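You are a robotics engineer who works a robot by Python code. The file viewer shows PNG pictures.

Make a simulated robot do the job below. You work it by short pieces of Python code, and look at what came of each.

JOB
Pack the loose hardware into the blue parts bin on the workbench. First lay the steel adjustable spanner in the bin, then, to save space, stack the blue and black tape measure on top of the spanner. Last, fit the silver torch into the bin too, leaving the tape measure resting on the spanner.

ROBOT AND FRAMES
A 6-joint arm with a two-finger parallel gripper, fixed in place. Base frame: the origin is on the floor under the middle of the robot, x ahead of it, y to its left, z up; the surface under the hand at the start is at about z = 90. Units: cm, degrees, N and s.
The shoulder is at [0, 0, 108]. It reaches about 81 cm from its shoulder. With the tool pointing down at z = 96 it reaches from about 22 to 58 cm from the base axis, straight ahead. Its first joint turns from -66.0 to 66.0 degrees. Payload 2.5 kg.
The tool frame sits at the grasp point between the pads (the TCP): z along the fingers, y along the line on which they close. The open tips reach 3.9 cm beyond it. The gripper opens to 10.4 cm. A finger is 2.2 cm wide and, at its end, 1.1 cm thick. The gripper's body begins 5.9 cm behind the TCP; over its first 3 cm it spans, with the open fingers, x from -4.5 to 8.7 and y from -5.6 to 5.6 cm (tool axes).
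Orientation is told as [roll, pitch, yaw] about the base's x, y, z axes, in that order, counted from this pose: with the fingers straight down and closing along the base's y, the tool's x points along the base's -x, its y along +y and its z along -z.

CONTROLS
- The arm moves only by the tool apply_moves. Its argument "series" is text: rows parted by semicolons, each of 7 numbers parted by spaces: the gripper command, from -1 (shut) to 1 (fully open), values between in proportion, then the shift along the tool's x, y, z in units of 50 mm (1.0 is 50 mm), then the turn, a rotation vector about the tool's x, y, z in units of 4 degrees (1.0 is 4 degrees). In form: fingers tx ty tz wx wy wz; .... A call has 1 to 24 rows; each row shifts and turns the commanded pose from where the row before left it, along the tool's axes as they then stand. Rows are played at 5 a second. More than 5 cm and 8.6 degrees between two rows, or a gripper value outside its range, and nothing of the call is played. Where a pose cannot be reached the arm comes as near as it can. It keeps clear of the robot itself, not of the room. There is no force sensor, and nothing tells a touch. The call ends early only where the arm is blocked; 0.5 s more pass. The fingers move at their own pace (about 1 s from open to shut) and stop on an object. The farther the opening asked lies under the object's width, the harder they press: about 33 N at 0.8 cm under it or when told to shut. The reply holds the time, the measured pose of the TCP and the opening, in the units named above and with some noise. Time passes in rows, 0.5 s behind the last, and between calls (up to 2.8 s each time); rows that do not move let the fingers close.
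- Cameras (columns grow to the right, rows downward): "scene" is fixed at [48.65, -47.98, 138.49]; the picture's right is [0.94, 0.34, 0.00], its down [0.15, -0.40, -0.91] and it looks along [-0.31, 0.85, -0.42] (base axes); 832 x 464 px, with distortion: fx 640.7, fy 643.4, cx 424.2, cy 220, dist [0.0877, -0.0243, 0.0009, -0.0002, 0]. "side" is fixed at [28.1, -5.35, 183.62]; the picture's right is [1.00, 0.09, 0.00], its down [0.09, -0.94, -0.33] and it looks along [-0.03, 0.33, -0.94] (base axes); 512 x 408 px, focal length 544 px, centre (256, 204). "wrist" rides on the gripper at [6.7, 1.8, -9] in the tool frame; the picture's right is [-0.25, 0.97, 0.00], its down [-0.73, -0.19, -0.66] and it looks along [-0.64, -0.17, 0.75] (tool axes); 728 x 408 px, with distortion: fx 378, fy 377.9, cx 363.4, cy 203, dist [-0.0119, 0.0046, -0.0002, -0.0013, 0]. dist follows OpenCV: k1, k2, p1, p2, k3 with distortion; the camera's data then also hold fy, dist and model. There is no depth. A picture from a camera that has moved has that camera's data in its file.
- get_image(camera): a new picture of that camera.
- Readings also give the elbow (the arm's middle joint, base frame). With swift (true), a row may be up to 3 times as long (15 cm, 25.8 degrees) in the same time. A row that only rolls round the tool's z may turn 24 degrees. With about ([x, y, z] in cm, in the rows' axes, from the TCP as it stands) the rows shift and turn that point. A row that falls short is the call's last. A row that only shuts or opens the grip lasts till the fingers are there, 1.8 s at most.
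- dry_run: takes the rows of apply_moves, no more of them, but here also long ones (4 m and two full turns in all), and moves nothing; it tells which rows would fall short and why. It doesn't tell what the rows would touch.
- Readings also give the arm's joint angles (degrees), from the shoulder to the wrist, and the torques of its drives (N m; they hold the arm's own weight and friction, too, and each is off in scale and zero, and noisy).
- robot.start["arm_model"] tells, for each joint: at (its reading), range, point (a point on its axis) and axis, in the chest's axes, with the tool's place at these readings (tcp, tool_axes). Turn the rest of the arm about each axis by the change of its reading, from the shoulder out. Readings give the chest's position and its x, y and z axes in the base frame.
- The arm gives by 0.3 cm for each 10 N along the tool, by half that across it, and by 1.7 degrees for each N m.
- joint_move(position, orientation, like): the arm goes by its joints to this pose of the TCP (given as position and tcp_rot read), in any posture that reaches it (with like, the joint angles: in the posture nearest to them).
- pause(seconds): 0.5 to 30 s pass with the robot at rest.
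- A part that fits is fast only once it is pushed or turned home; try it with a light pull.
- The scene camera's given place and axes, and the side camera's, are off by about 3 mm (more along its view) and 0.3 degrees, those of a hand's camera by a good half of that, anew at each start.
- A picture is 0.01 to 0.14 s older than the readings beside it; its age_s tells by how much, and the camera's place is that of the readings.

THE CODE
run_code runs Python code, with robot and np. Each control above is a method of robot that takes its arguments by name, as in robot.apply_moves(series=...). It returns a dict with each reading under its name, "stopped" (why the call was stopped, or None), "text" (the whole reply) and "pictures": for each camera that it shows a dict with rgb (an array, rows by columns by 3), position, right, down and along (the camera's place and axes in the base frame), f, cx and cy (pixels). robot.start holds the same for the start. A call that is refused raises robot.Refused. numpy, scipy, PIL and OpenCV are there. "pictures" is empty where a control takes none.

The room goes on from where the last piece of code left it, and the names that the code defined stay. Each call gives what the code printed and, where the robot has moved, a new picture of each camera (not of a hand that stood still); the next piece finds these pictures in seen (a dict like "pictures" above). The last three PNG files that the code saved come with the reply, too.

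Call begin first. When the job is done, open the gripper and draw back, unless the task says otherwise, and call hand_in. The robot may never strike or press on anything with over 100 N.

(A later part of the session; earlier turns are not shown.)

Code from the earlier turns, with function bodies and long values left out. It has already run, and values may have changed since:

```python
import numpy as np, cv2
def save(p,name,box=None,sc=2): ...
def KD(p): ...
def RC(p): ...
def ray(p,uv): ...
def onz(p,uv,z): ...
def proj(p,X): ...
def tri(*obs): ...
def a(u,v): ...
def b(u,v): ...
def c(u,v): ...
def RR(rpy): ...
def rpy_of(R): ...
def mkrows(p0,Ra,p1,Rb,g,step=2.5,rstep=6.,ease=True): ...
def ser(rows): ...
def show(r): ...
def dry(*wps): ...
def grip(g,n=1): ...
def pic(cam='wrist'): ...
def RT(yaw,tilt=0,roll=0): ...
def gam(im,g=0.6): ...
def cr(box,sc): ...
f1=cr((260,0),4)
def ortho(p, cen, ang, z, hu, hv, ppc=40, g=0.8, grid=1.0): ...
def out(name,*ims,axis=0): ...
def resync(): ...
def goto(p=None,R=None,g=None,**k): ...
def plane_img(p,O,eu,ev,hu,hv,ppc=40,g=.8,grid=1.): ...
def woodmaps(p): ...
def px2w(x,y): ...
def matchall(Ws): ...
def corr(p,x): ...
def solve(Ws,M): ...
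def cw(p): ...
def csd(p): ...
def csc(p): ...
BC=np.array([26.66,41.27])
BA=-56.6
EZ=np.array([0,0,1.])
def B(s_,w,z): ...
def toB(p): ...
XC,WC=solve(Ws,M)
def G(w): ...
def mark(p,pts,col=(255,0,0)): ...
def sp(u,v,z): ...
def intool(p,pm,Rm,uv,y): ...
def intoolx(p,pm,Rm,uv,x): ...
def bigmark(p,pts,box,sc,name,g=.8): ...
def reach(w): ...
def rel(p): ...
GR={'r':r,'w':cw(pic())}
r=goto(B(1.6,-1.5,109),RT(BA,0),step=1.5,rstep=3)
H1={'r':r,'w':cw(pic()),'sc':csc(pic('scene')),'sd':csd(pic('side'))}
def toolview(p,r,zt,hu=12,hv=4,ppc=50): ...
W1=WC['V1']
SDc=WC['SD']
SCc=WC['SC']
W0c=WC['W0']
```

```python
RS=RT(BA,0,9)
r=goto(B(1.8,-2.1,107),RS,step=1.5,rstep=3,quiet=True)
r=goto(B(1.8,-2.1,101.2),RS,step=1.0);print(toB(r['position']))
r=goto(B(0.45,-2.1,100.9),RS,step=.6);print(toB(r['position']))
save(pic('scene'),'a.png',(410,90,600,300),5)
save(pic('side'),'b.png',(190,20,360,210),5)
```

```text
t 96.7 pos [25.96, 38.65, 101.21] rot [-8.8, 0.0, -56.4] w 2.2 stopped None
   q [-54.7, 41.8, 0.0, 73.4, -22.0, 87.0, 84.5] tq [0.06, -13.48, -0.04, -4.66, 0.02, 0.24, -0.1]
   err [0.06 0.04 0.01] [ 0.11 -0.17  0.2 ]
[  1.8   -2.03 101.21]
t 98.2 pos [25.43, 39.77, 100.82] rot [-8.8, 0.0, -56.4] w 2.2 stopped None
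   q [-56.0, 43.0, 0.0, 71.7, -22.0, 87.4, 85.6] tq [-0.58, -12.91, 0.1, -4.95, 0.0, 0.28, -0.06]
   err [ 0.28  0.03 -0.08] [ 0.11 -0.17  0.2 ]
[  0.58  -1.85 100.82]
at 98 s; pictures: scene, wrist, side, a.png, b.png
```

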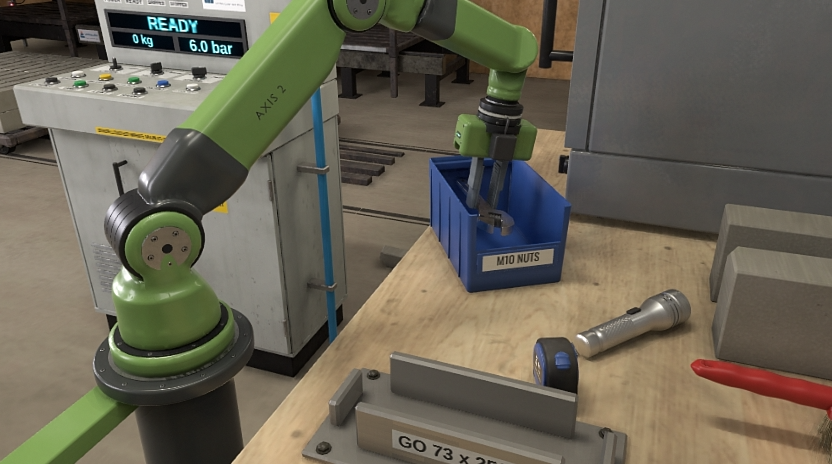

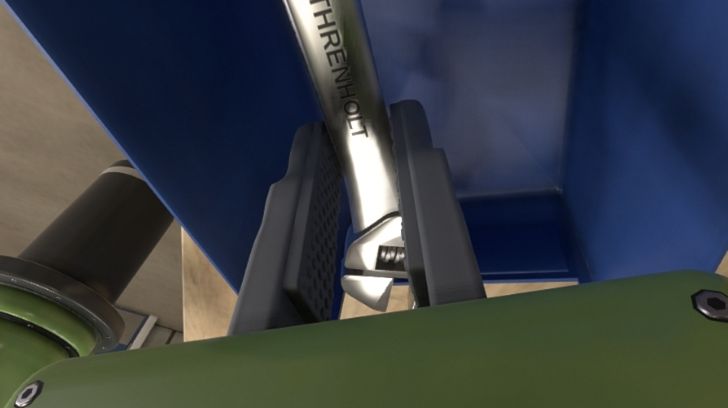

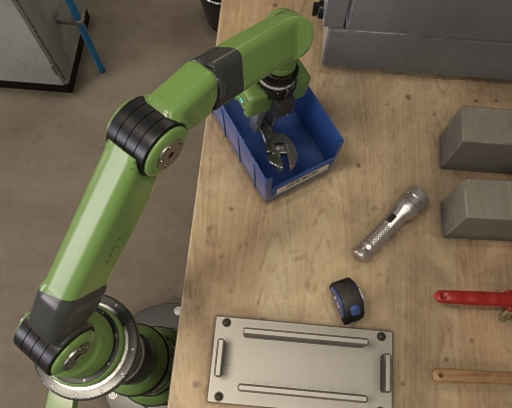

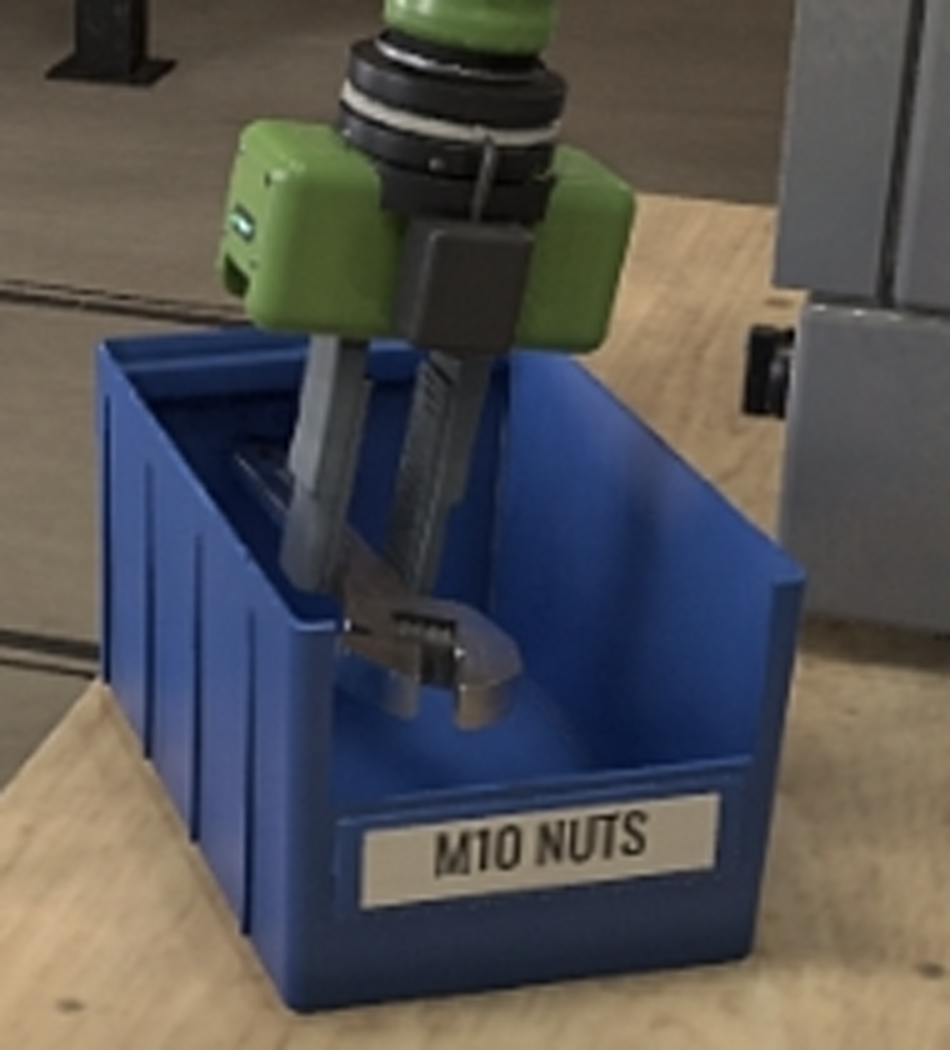

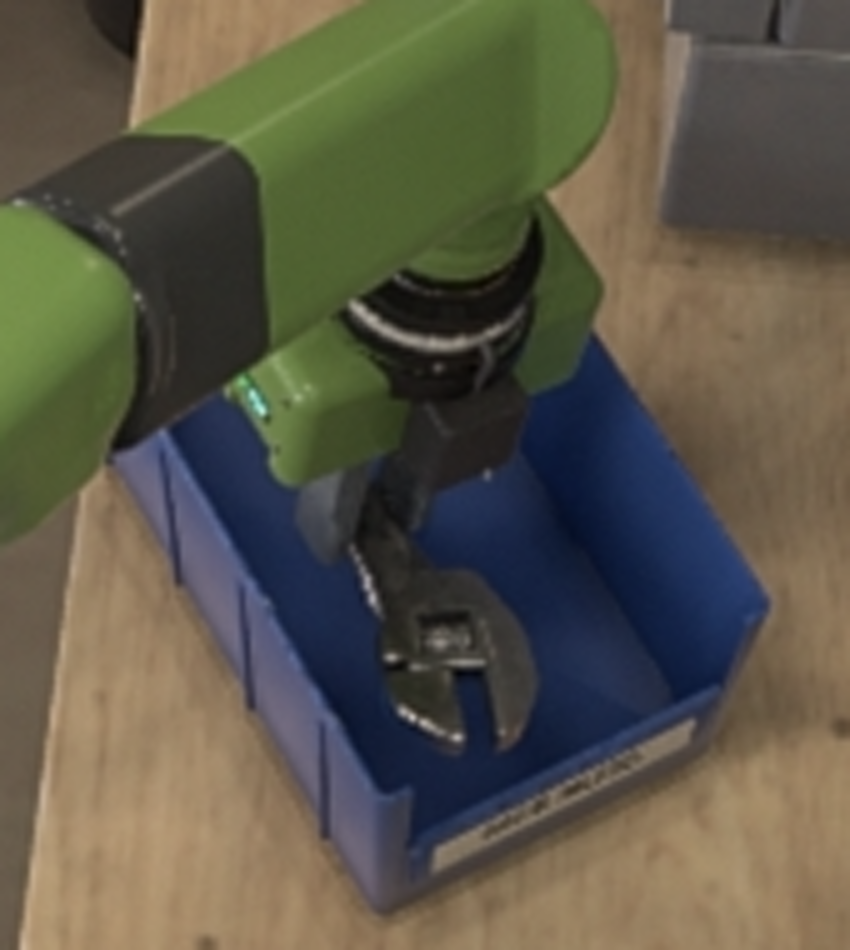

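```python
fa=cr((410,90),5);fb=cr((190,20),5)
X,e=tri((csc(seen['scene']),fa(457,686)),(csd(seen['side']),fb(496,742)));print('jaw tip top',toB(X),e)
X,e=tri((csc(seen['scene']),fa(425,628)),(csd(seen['side']),fb(447,636)));print('worm',toB(X),e)
r=goto(B(0.2,-2.1,100.6),RS,step=.6);print(toB(r['position']))
r=goto(B(0.2,-2.1,97.5),RS,step=.6);print(toB(r['position']))
save(pic('scene'),'a.png',(410,90,600,300),5)
save(pic('side'),'b.png',(190,20,360,210),5)
```

```text
jaw tip top [10.57 -2.39 99.56] [0.01, 0.01]
worm [ 6.27 -1.87 99.35] [0.02, 0.02]
t 98.7 pos [25.08, 39.96, 100.53] rot [-8.8, 0.0, -56.4] w 2.2 stopped None
   q [-56.3, 43.3, 0.0, 71.9, -21.8, 86.9, 86.1] tq [-0.59, -13.09, 0.04, -5.08, 0.14, 0.16, -0.02]
   err [ 0.06  0.01 -0.07] [ 0.11 -0.17  0.2 ]
[  0.22  -2.04 100.53]
t 101.0 pos [25.25, 40.14, 97.43] rot [-8.8, 0.0, -56.4] w 2.2 stopped None
   q [-56.3, 45.7, 0.0, 74.0, -19.4, 81.0, 87.9] tq [-0.53, -13.08, 0.01, -4.62, 0.13, 0.15, -0.02]
   err [ 0.23  0.19 -0.07] [ 0.11 -0.17  0.2 ]
[ 0.17 -1.8  97.43]
at 101 s; pictures: scene, wrist, side, a.png, b.png
```

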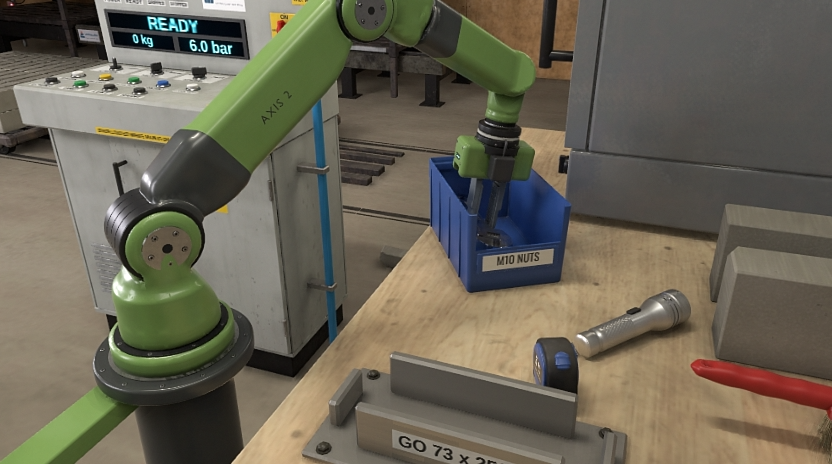

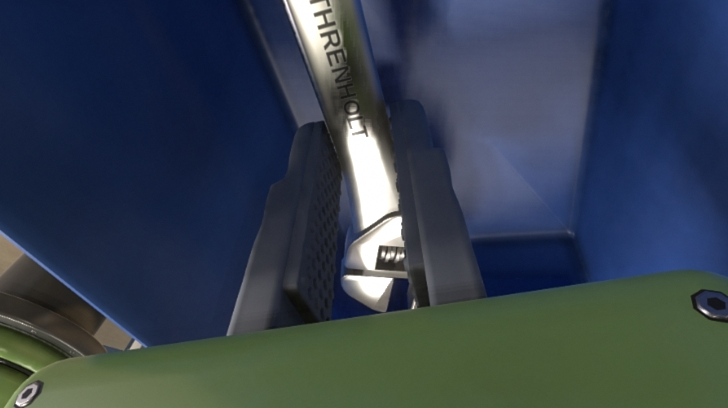

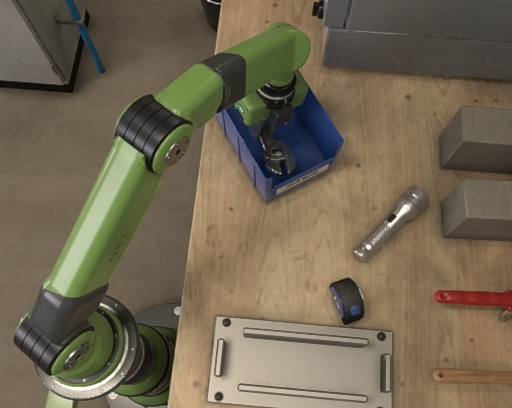

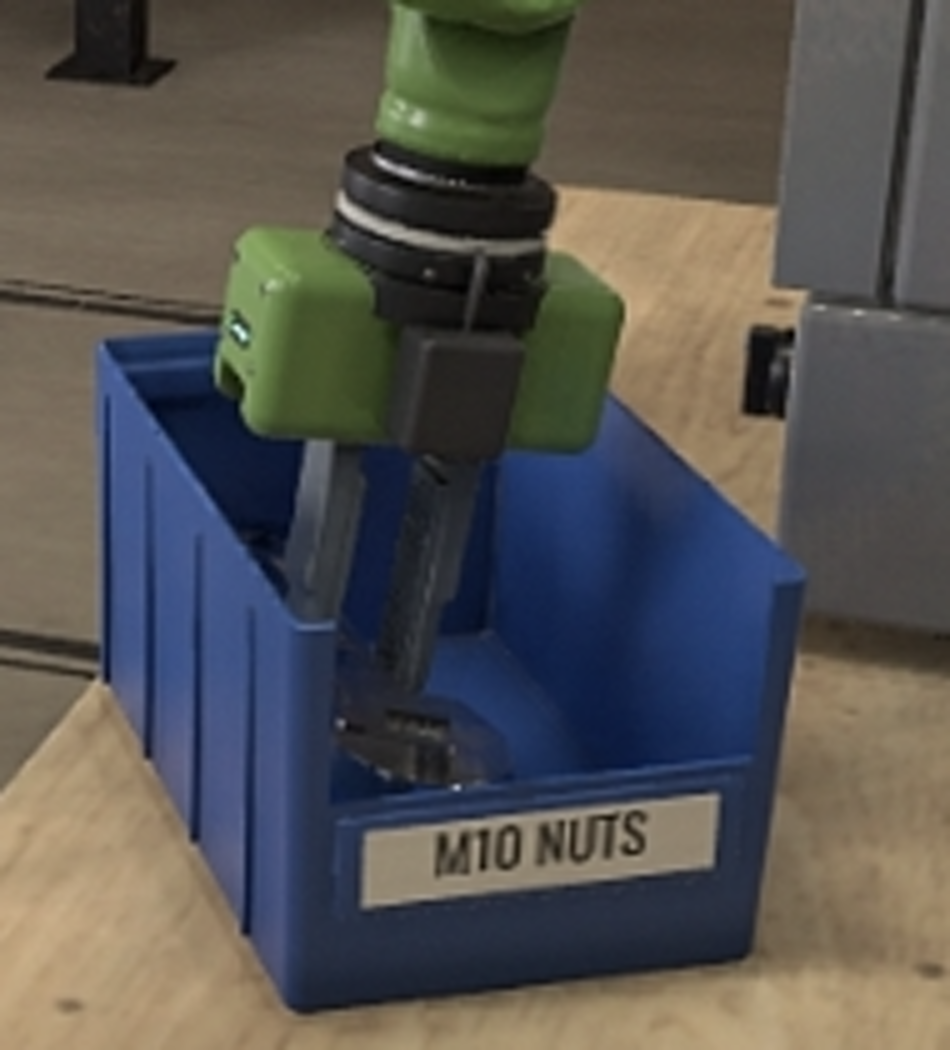

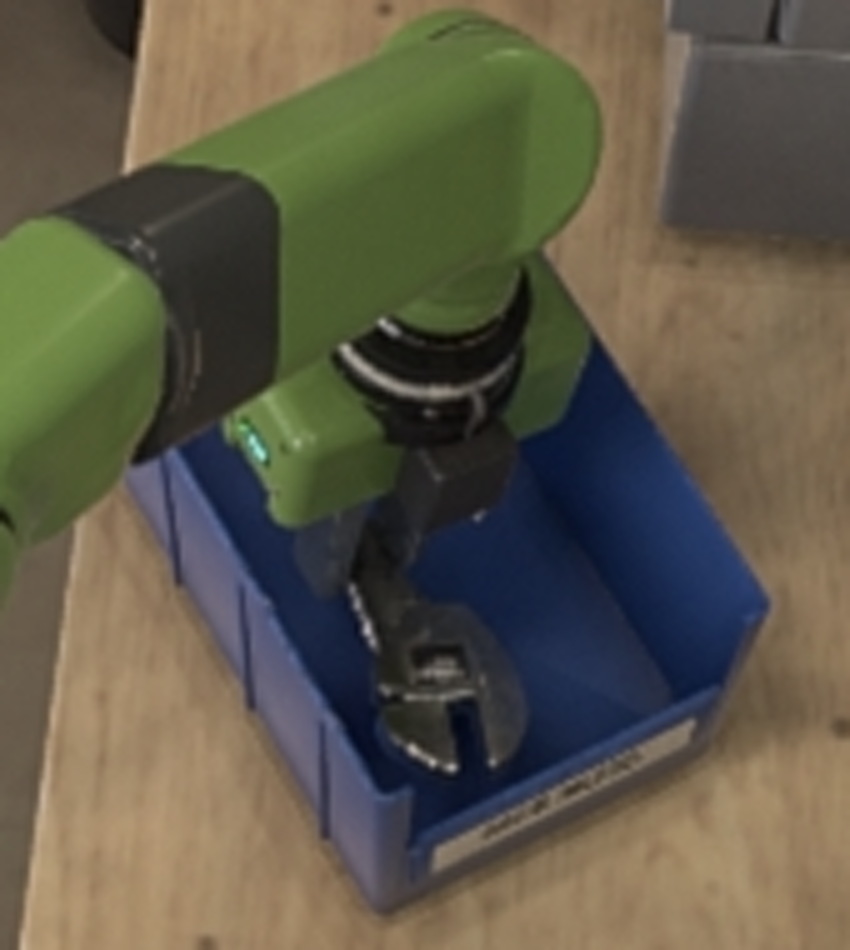

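```python
r=goto(B(0.38,-2.15,96.8),RS,step=.6);print(toB(r['position']))
r=goto(B(0.38,-2.15,94.7),RS,step=.5);print(toB(r['position']))
save(pic('scene'),'a.png',(410,90,600,300),5)
save(pic('side'),'b.png',(190,20,360,210),5)
```

```text
t 102.3 pos [25.34, 39.85, 96.65] rot [-8.8, 0.0, -56.4] w 2.2 stopped None
   q [-56.1, 46.0, 0.0, 75.1, -18.8, 79.3, 88.3] tq [-0.19, -13.78, 0.0, -4.32, 0.16, 0.14, -0.01]
   err [ 0.27  0.08 -0.15] [ 0.11 -0.17  0.2 ]
[ 0.46 -1.88 96.65]
t 104.1 pos [25.15, 39.78, 94.64] rot [-8.8, 0.1, -56.4] w 2.2 stopped None
   q [-56.2, 47.7, 0.0, 76.6, -17.3, 75.3, 89.5] tq [-0.42, -13.11, 0.06, -4.3, 0.17, 0.12, -0.01]
   err [ 0.08  0.01 -0.06] [ 0.19 -0.11  0.2 ]
[ 0.41 -2.08 94.64]
at 104 s; pictures: scene, wrist, side, a.png, b.png
```

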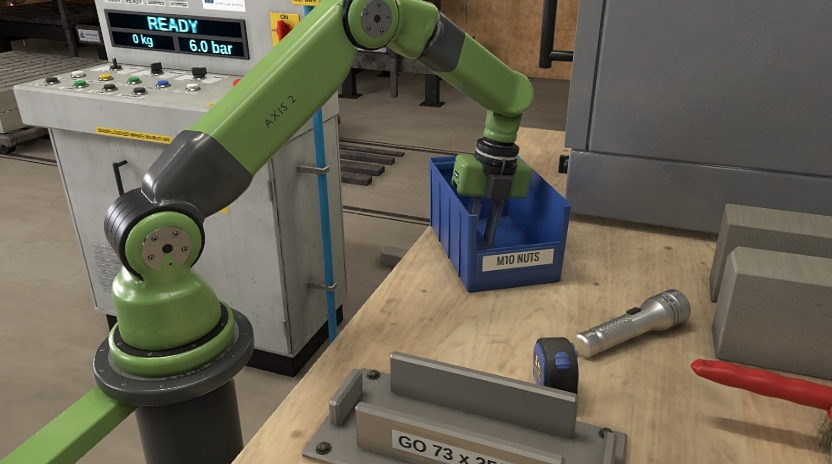

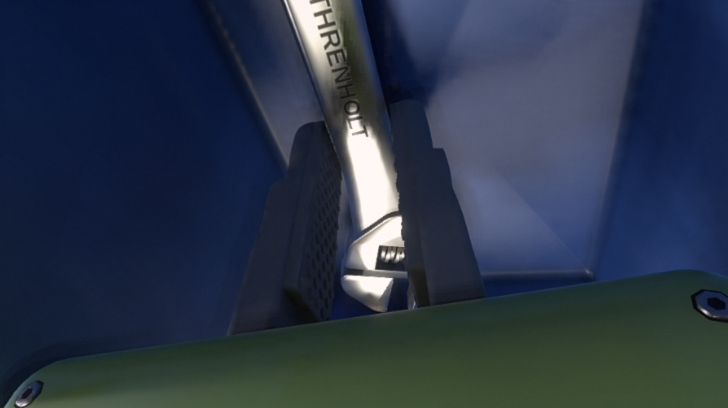

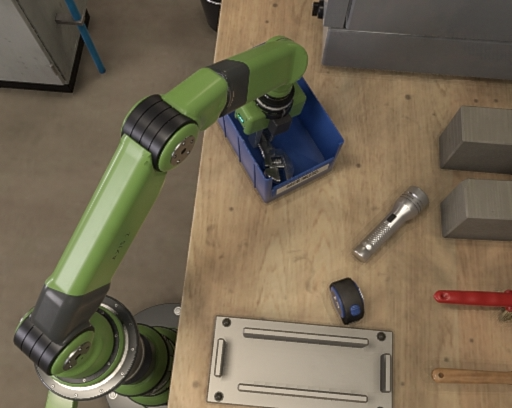

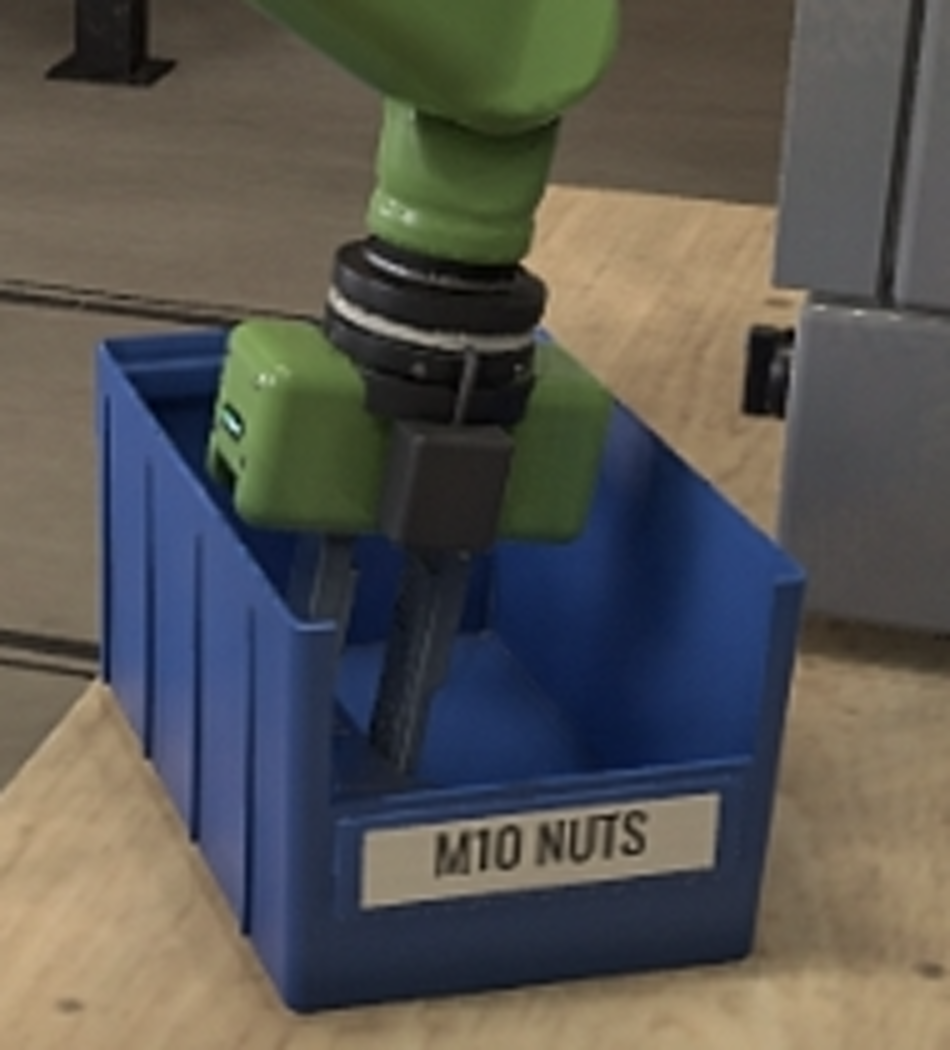

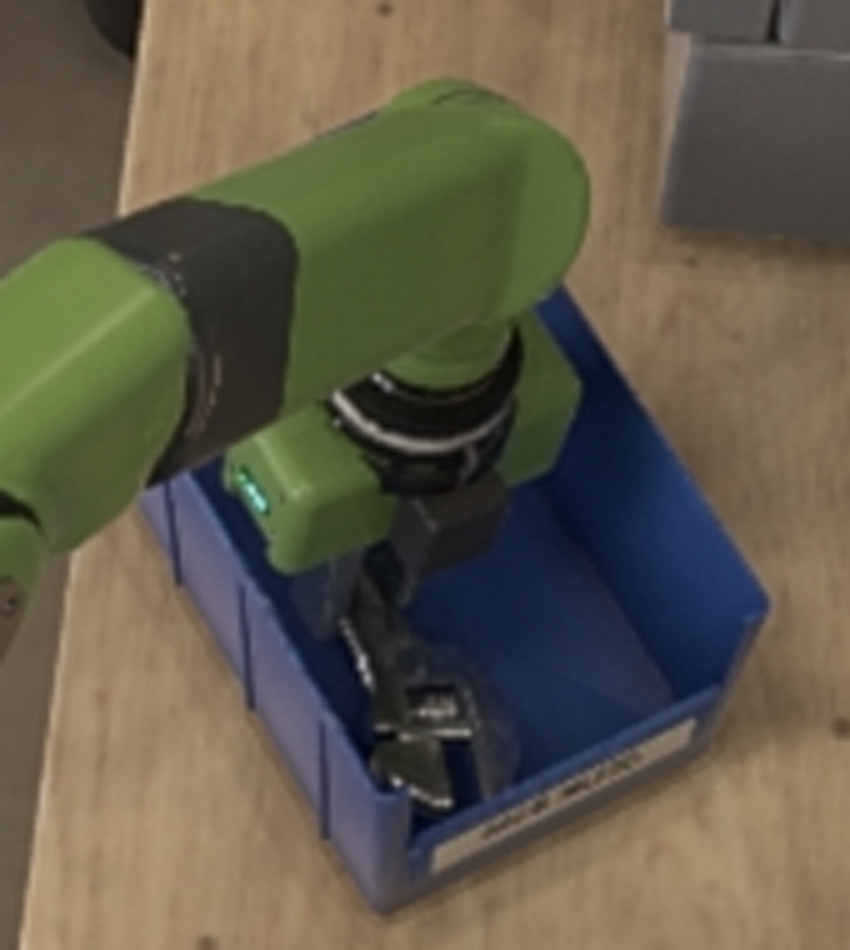

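```python
def shift(im0,im1,box,sr=8):
    g0=cv2.cvtColor(im0,cv2.COLOR_RGB2GRAY).astype(np.float32);g1=cv2.cvtColor(im1,cv2.COLOR_RGB2GRAY).astype(np.float32)
    T=g0[box[1]:box[3],box[0]:box[2]];S=g1[box[1]-sr:box[3]+sr,box[0]-sr:box[2]+sr]
    c_=cv2.matchTemplate(S,T,cv2.TM_CCOEFF_NORMED);_,mx,_,(i,j)=cv2.minMaxLoc(c_)
    dx,dy=i-sr,j-sr
    if 0<i<2*sr and 0<j<2*sr:
        dx-=.5*(c_[j,i+1]-c_[j,i-1])/(c_[j,i-1]-2*mx+c_[j,i+1]);dy-=.5*(c_[j+1,i]-c_[j-1,i])/(c_[j-1,i]-2*mx+c_[j+1,i])
    return round(float(dx),2),round(float(dy),2),round(mx,2)
ref=seen['wrist']['rgb']
for z in (94.2,94.0,93.8,93.65,93.5):
    r=goto(B(0.38,-2.1,z),RS,step=.3,quiet=True)
    im=pic()['rgb'];s1=shift(ref,im,(350,235,402,300));s2=shift(ref,im,(312,10,350,70))
    print(z,toB(r['position']),r['tcp_rot'],r['joint torques'],s1,s2)
    if max(abs(s1[0]),abs(s1[1]))>0.7: break
```

```text
94.2 [ 0.24 -1.86 94.17] [-8.8, 0.0, -56.4] [-0.41, -13.14, 0.1, -4.38, 0.11, 0.14, -0.03] (0.02, -0.08, 0.99) (-0.0, 0.01, 1.0)
94.0 [ 0.29 -2.03 93.89] [-8.8, 0.0, -56.4] [-0.37, -13.21, 0.1, -4.41, 0.13, 0.14, -0.02] (0.03, -0.11, 0.99) (0.02, 0.01, 1.0)
93.8 [ 0.34 -1.94 93.71] [-8.8, 0.0, -56.4] [0.0, -13.04, 0.08, -4.57, 0.01, 0.28, -0.1] (0.06, -0.15, 0.98) (0.01, 0.01, 1.0)
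93.65 [ 0.27 -2.03 93.58] [-8.8, 0.0, -56.4] [-0.48, -13.32, 0.13, -4.14, 0.15, 0.12, -0.01] (0.05, -0.16, 0.97) (0.02, 0.01, 1.0)
93.5 [ 0.43 -1.93 93.47] [-8.7, 0.0, -56.4] [-0.68, -12.88, -0.02, -4.0, -0.1, 0.15, -0.01] (0.07, -0.02, 0.97) (0.03, -0.11, 1.0)
at 107 s; pictures: scene, wrist, side
```

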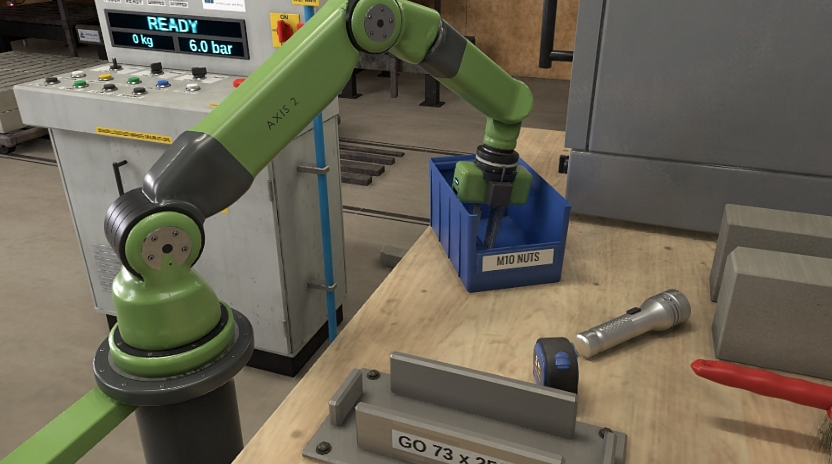

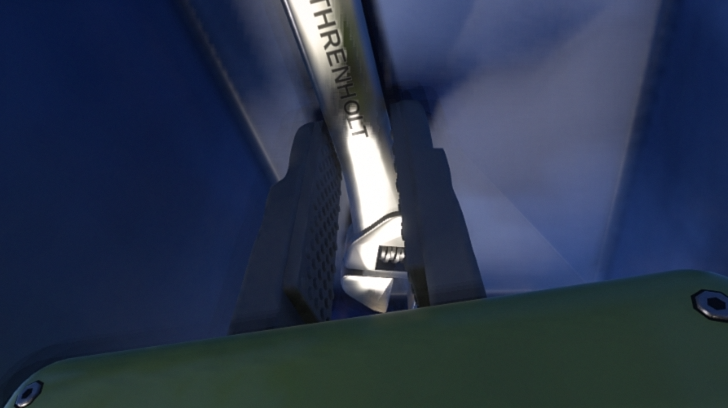

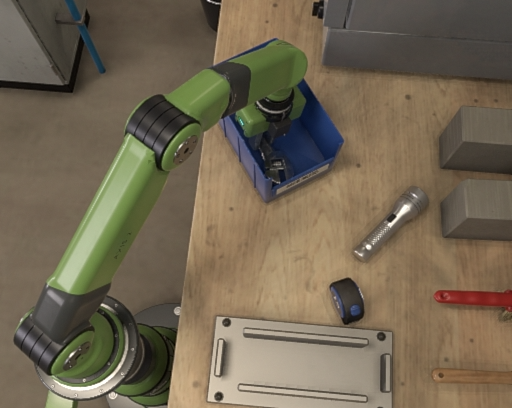

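```python
r=grip(G(2.6),2)
r=grip(G(3.1),3)
save(gam(pic()['rgb'],.6),'a.png',(200,0,560,330),3)
```

```text
t 108.1 pos [25.21, 39.95, 93.33] rot [-8.7, 0.0, -56.4] w 2.64 stopped None
   q [-56.3, 48.9, 0.0, 77.0, -16.6, 73.3, 90.2] tq [-0.24, -11.89, 0.02, -4.01, 0.05, 0.18, -0.09]
t 109.1 pos [25.2, 39.95, 93.35] rot [-8.7, 0.0, -56.4] w 3.13 stopped None
   q [-56.3, 48.9, 0.0, 77.0, -16.6, 73.3, 90.2] tq [-0.36, -12.1, 0.07, -3.73, 0.02, 0.06, -0.05]
at 109 s; pictures: scene, wrist, side, a.png
```

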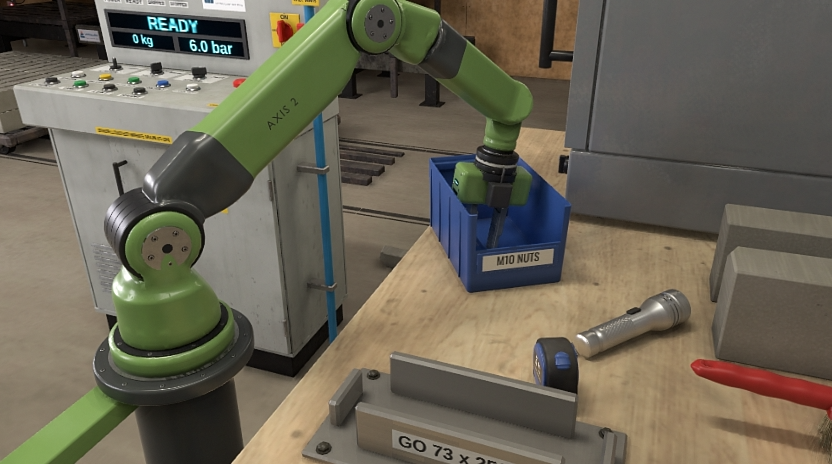

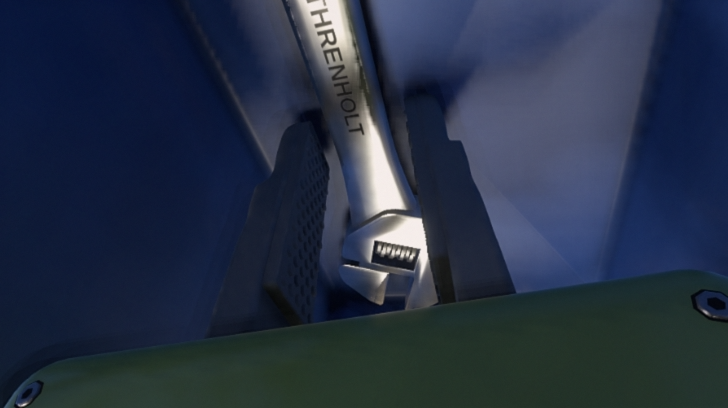

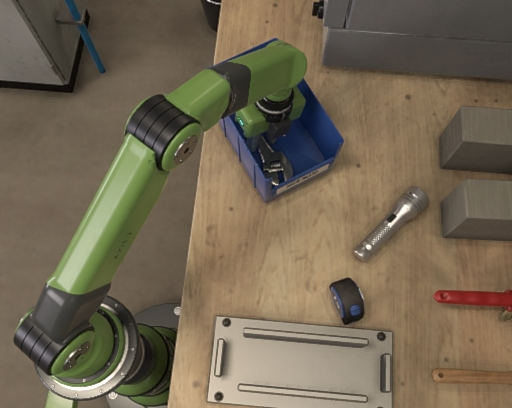

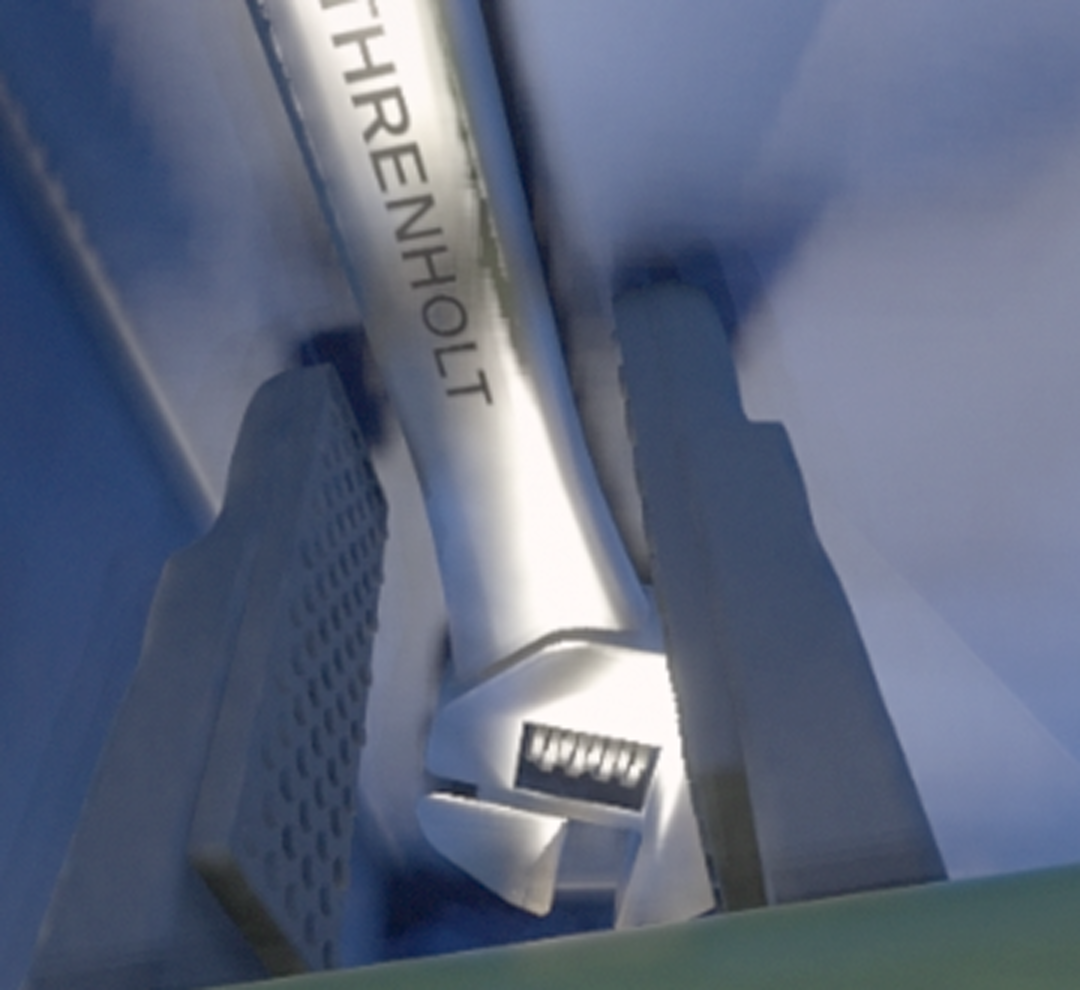

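```python
r=goto(B(0.38,-1.8,96),RS,step=.8,quiet=True)
r=goto(B(0.38,-1.2,108),RS,step=1.5,quiet=True)
r=goto(B(2,-1.0,111),RT(BA,30),g=1.0)
V13={'wrist':pic(),'scene':pic('scene'),'side':pic('side')}
out('a.png',ortho(cw(V13['wrist']),BC,BA,91.6,13,8,50,.7),ortho(csd(V13['side']),BC,BA,91.6,13,8,50,.7))
```

```text
t 115.9 pos [26.88, 38.99, 110.97] rot [0.3, 29.9, -56.4] w 10.42 stopped None
   q [-43.0, 28.6, 0.0, 81.3, 9.2, 80.2, 64.8] tq [-0.17, -10.71, 0.0, -4.38, 0.66, 0.11, -0.1]
   err [-0.05 -0.06 -0.03] [ 0.06 -0.27  0.05]
at 116 s; pictures: scene, wrist, side, a.png
```

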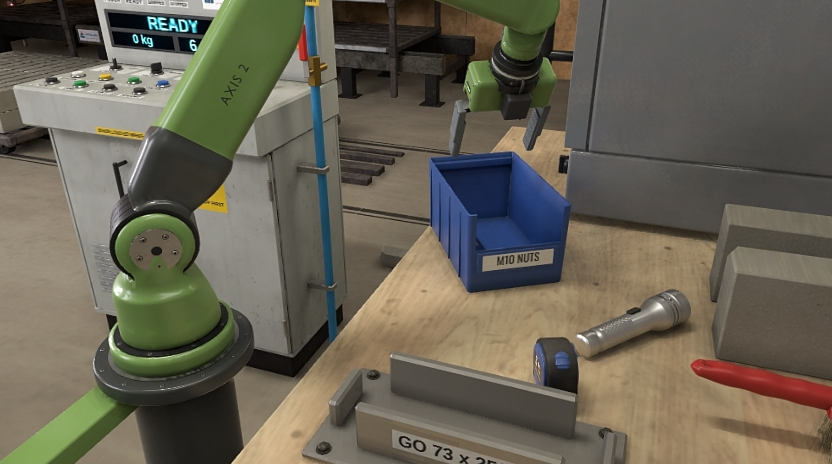

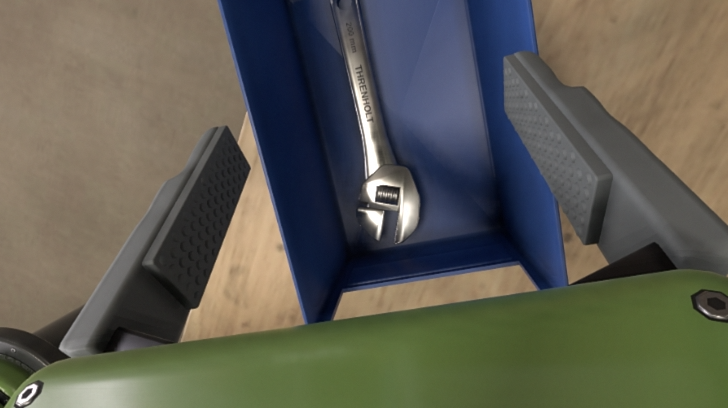

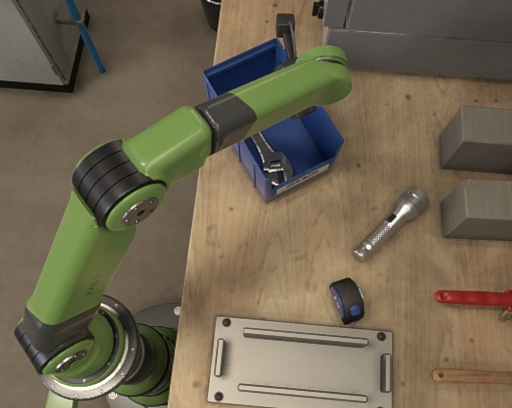

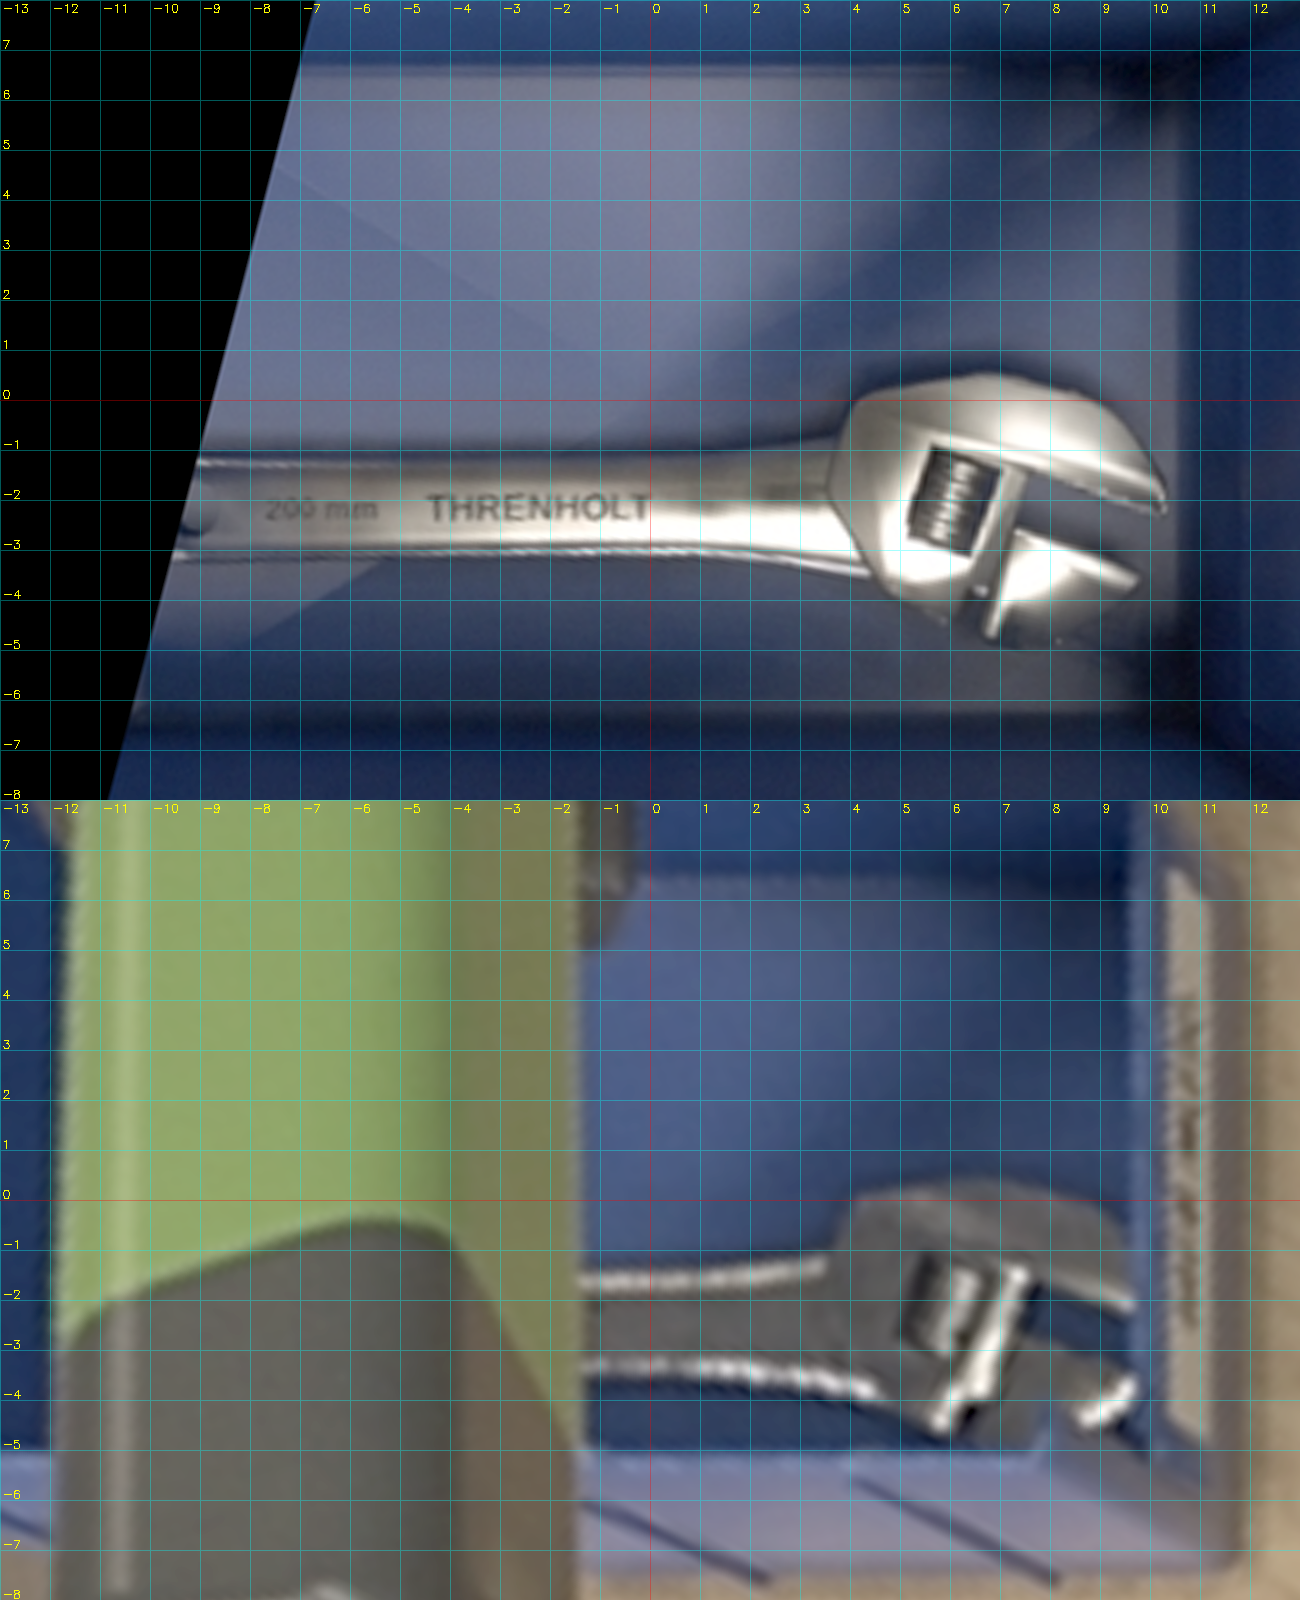

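```python
r=goto([38,20,114],RT(-62,30),quiet=True)
r=goto([41.5,11,107],RT(-68,35))
V14={'wrist':pic(),'scene':pic('scene'),'side':pic('side')}
TC=np.array([42.0,11.2]);TA=-69
out('a.png',np.concatenate([ortho(p,TC,TA,93.3,5,4,70,.5) for p in (cw(V14['wrist']),WC['V5'])],1),np.concatenate([ortho(p,TC,TA,93.3,5,4,70,.5) for p in (WC['V8'],WC['SD'])],1))
eu=np.array([np.cos(np.radians(TA)),np.sin(np.radians(TA)),0]);ev=np.array([-eu[1],eu[0],0])
out('b.png',plane_img(WC['V6'],np.r_[TC,93.3]-1.9*ev,eu,EZ,5,5,70,.5))
```

```text
t 120.7 pos [41.69, 11.16, 106.72] rot [0.2, 34.9, -67.7] w 10.42 stopped None
   q [-0.1, 34.2, 0.0, 83.0, 4.1, 95.1, 28.2] tq [-0.44, -11.05, 0.04, -3.76, 0.57, 0.42, -0.03]
   err [ 0.19  0.16 -0.28] [-0.03 -0.19  0.19]
at 121 s; pictures: scene, wrist, side, a.png, b.png
```

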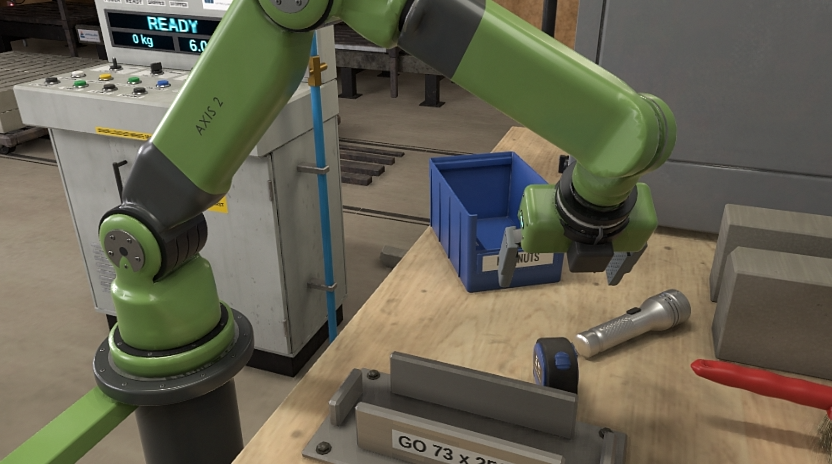

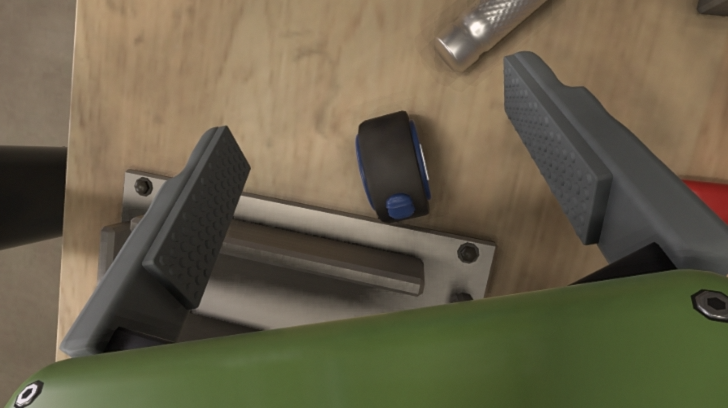

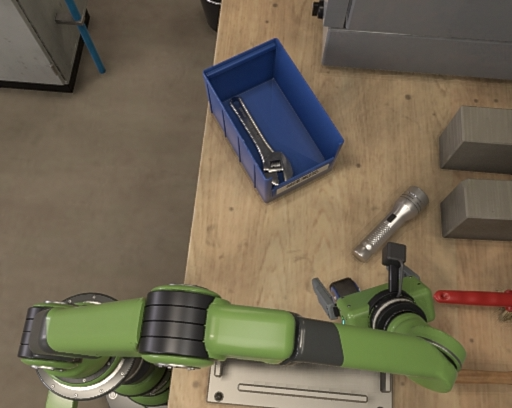

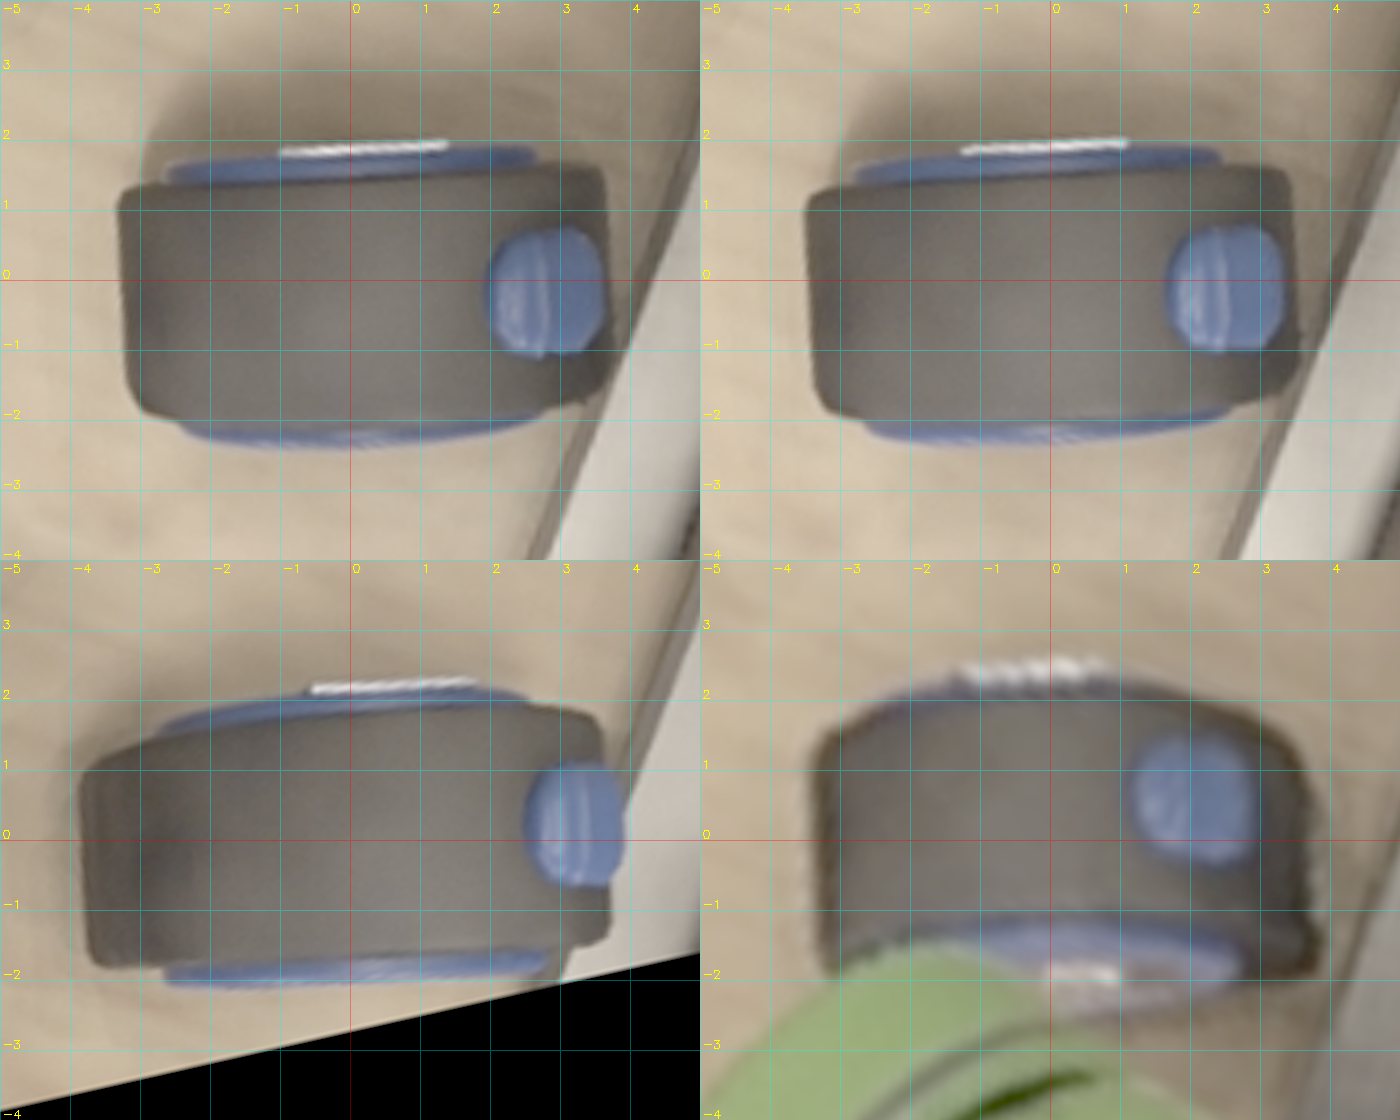

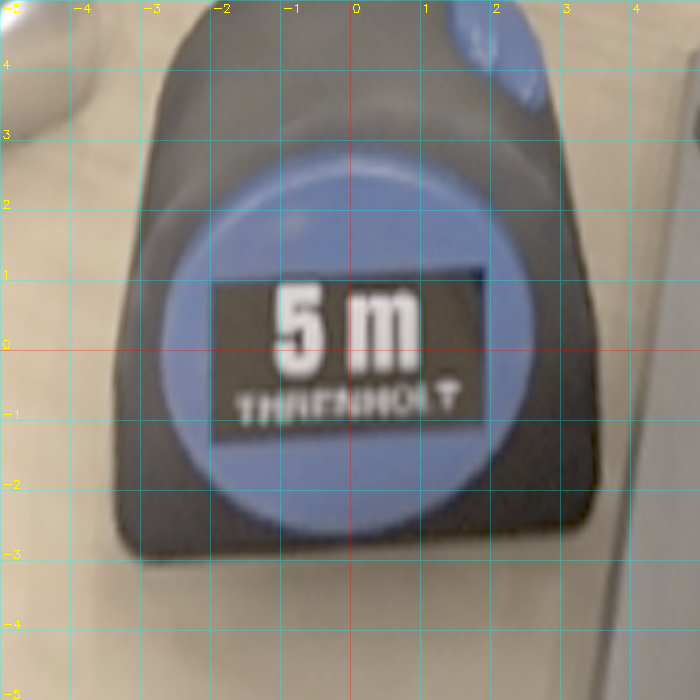

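```python
TC=(np.r_[TC,0]+0.05*eu-0.15*ev)[:2];TA=-66.2
eu=np.array([np.cos(np.radians(TA)),np.sin(np.radians(TA)),0]);ev=np.array([-eu[1],eu[0],0])
def tp(u,v,z): return np.r_[TC,z]+u*eu+v*ev
def relt(p): d=np.array(p)-np.r_[TC,0];return np.array([d@eu,d@ev,d[2]]).round(2)
r=goto(tp(0,-.2,106),RT(TA,0),g=G(7),quiet=True)
r=goto(tp(0,-.2,101.5),step=1.5);print(relt(r['position']))
out('a.png',ortho(cw(pic()),TC,TA,93.3,7,5,60,.5))
```

```text
t 124.4 pos [41.97, 11.05, 101.42] rot [-0.1, 0.3, -65.9] w 7.01 stopped None
   q [-14.7, 30.9, 0.0, 92.6, -17.9, 66.3, 62.3] tq [-0.39, -10.1, -0.04, -3.87, 0.09, -0.08, -0.03]
   err [ 0.28  0.03 -0.08] [0.23 0.21 0.3 ]
[8.0000e-02 6.0000e-02 1.0142e+02]
at 124 s; pictures: scene, wrist, side, a.png
```

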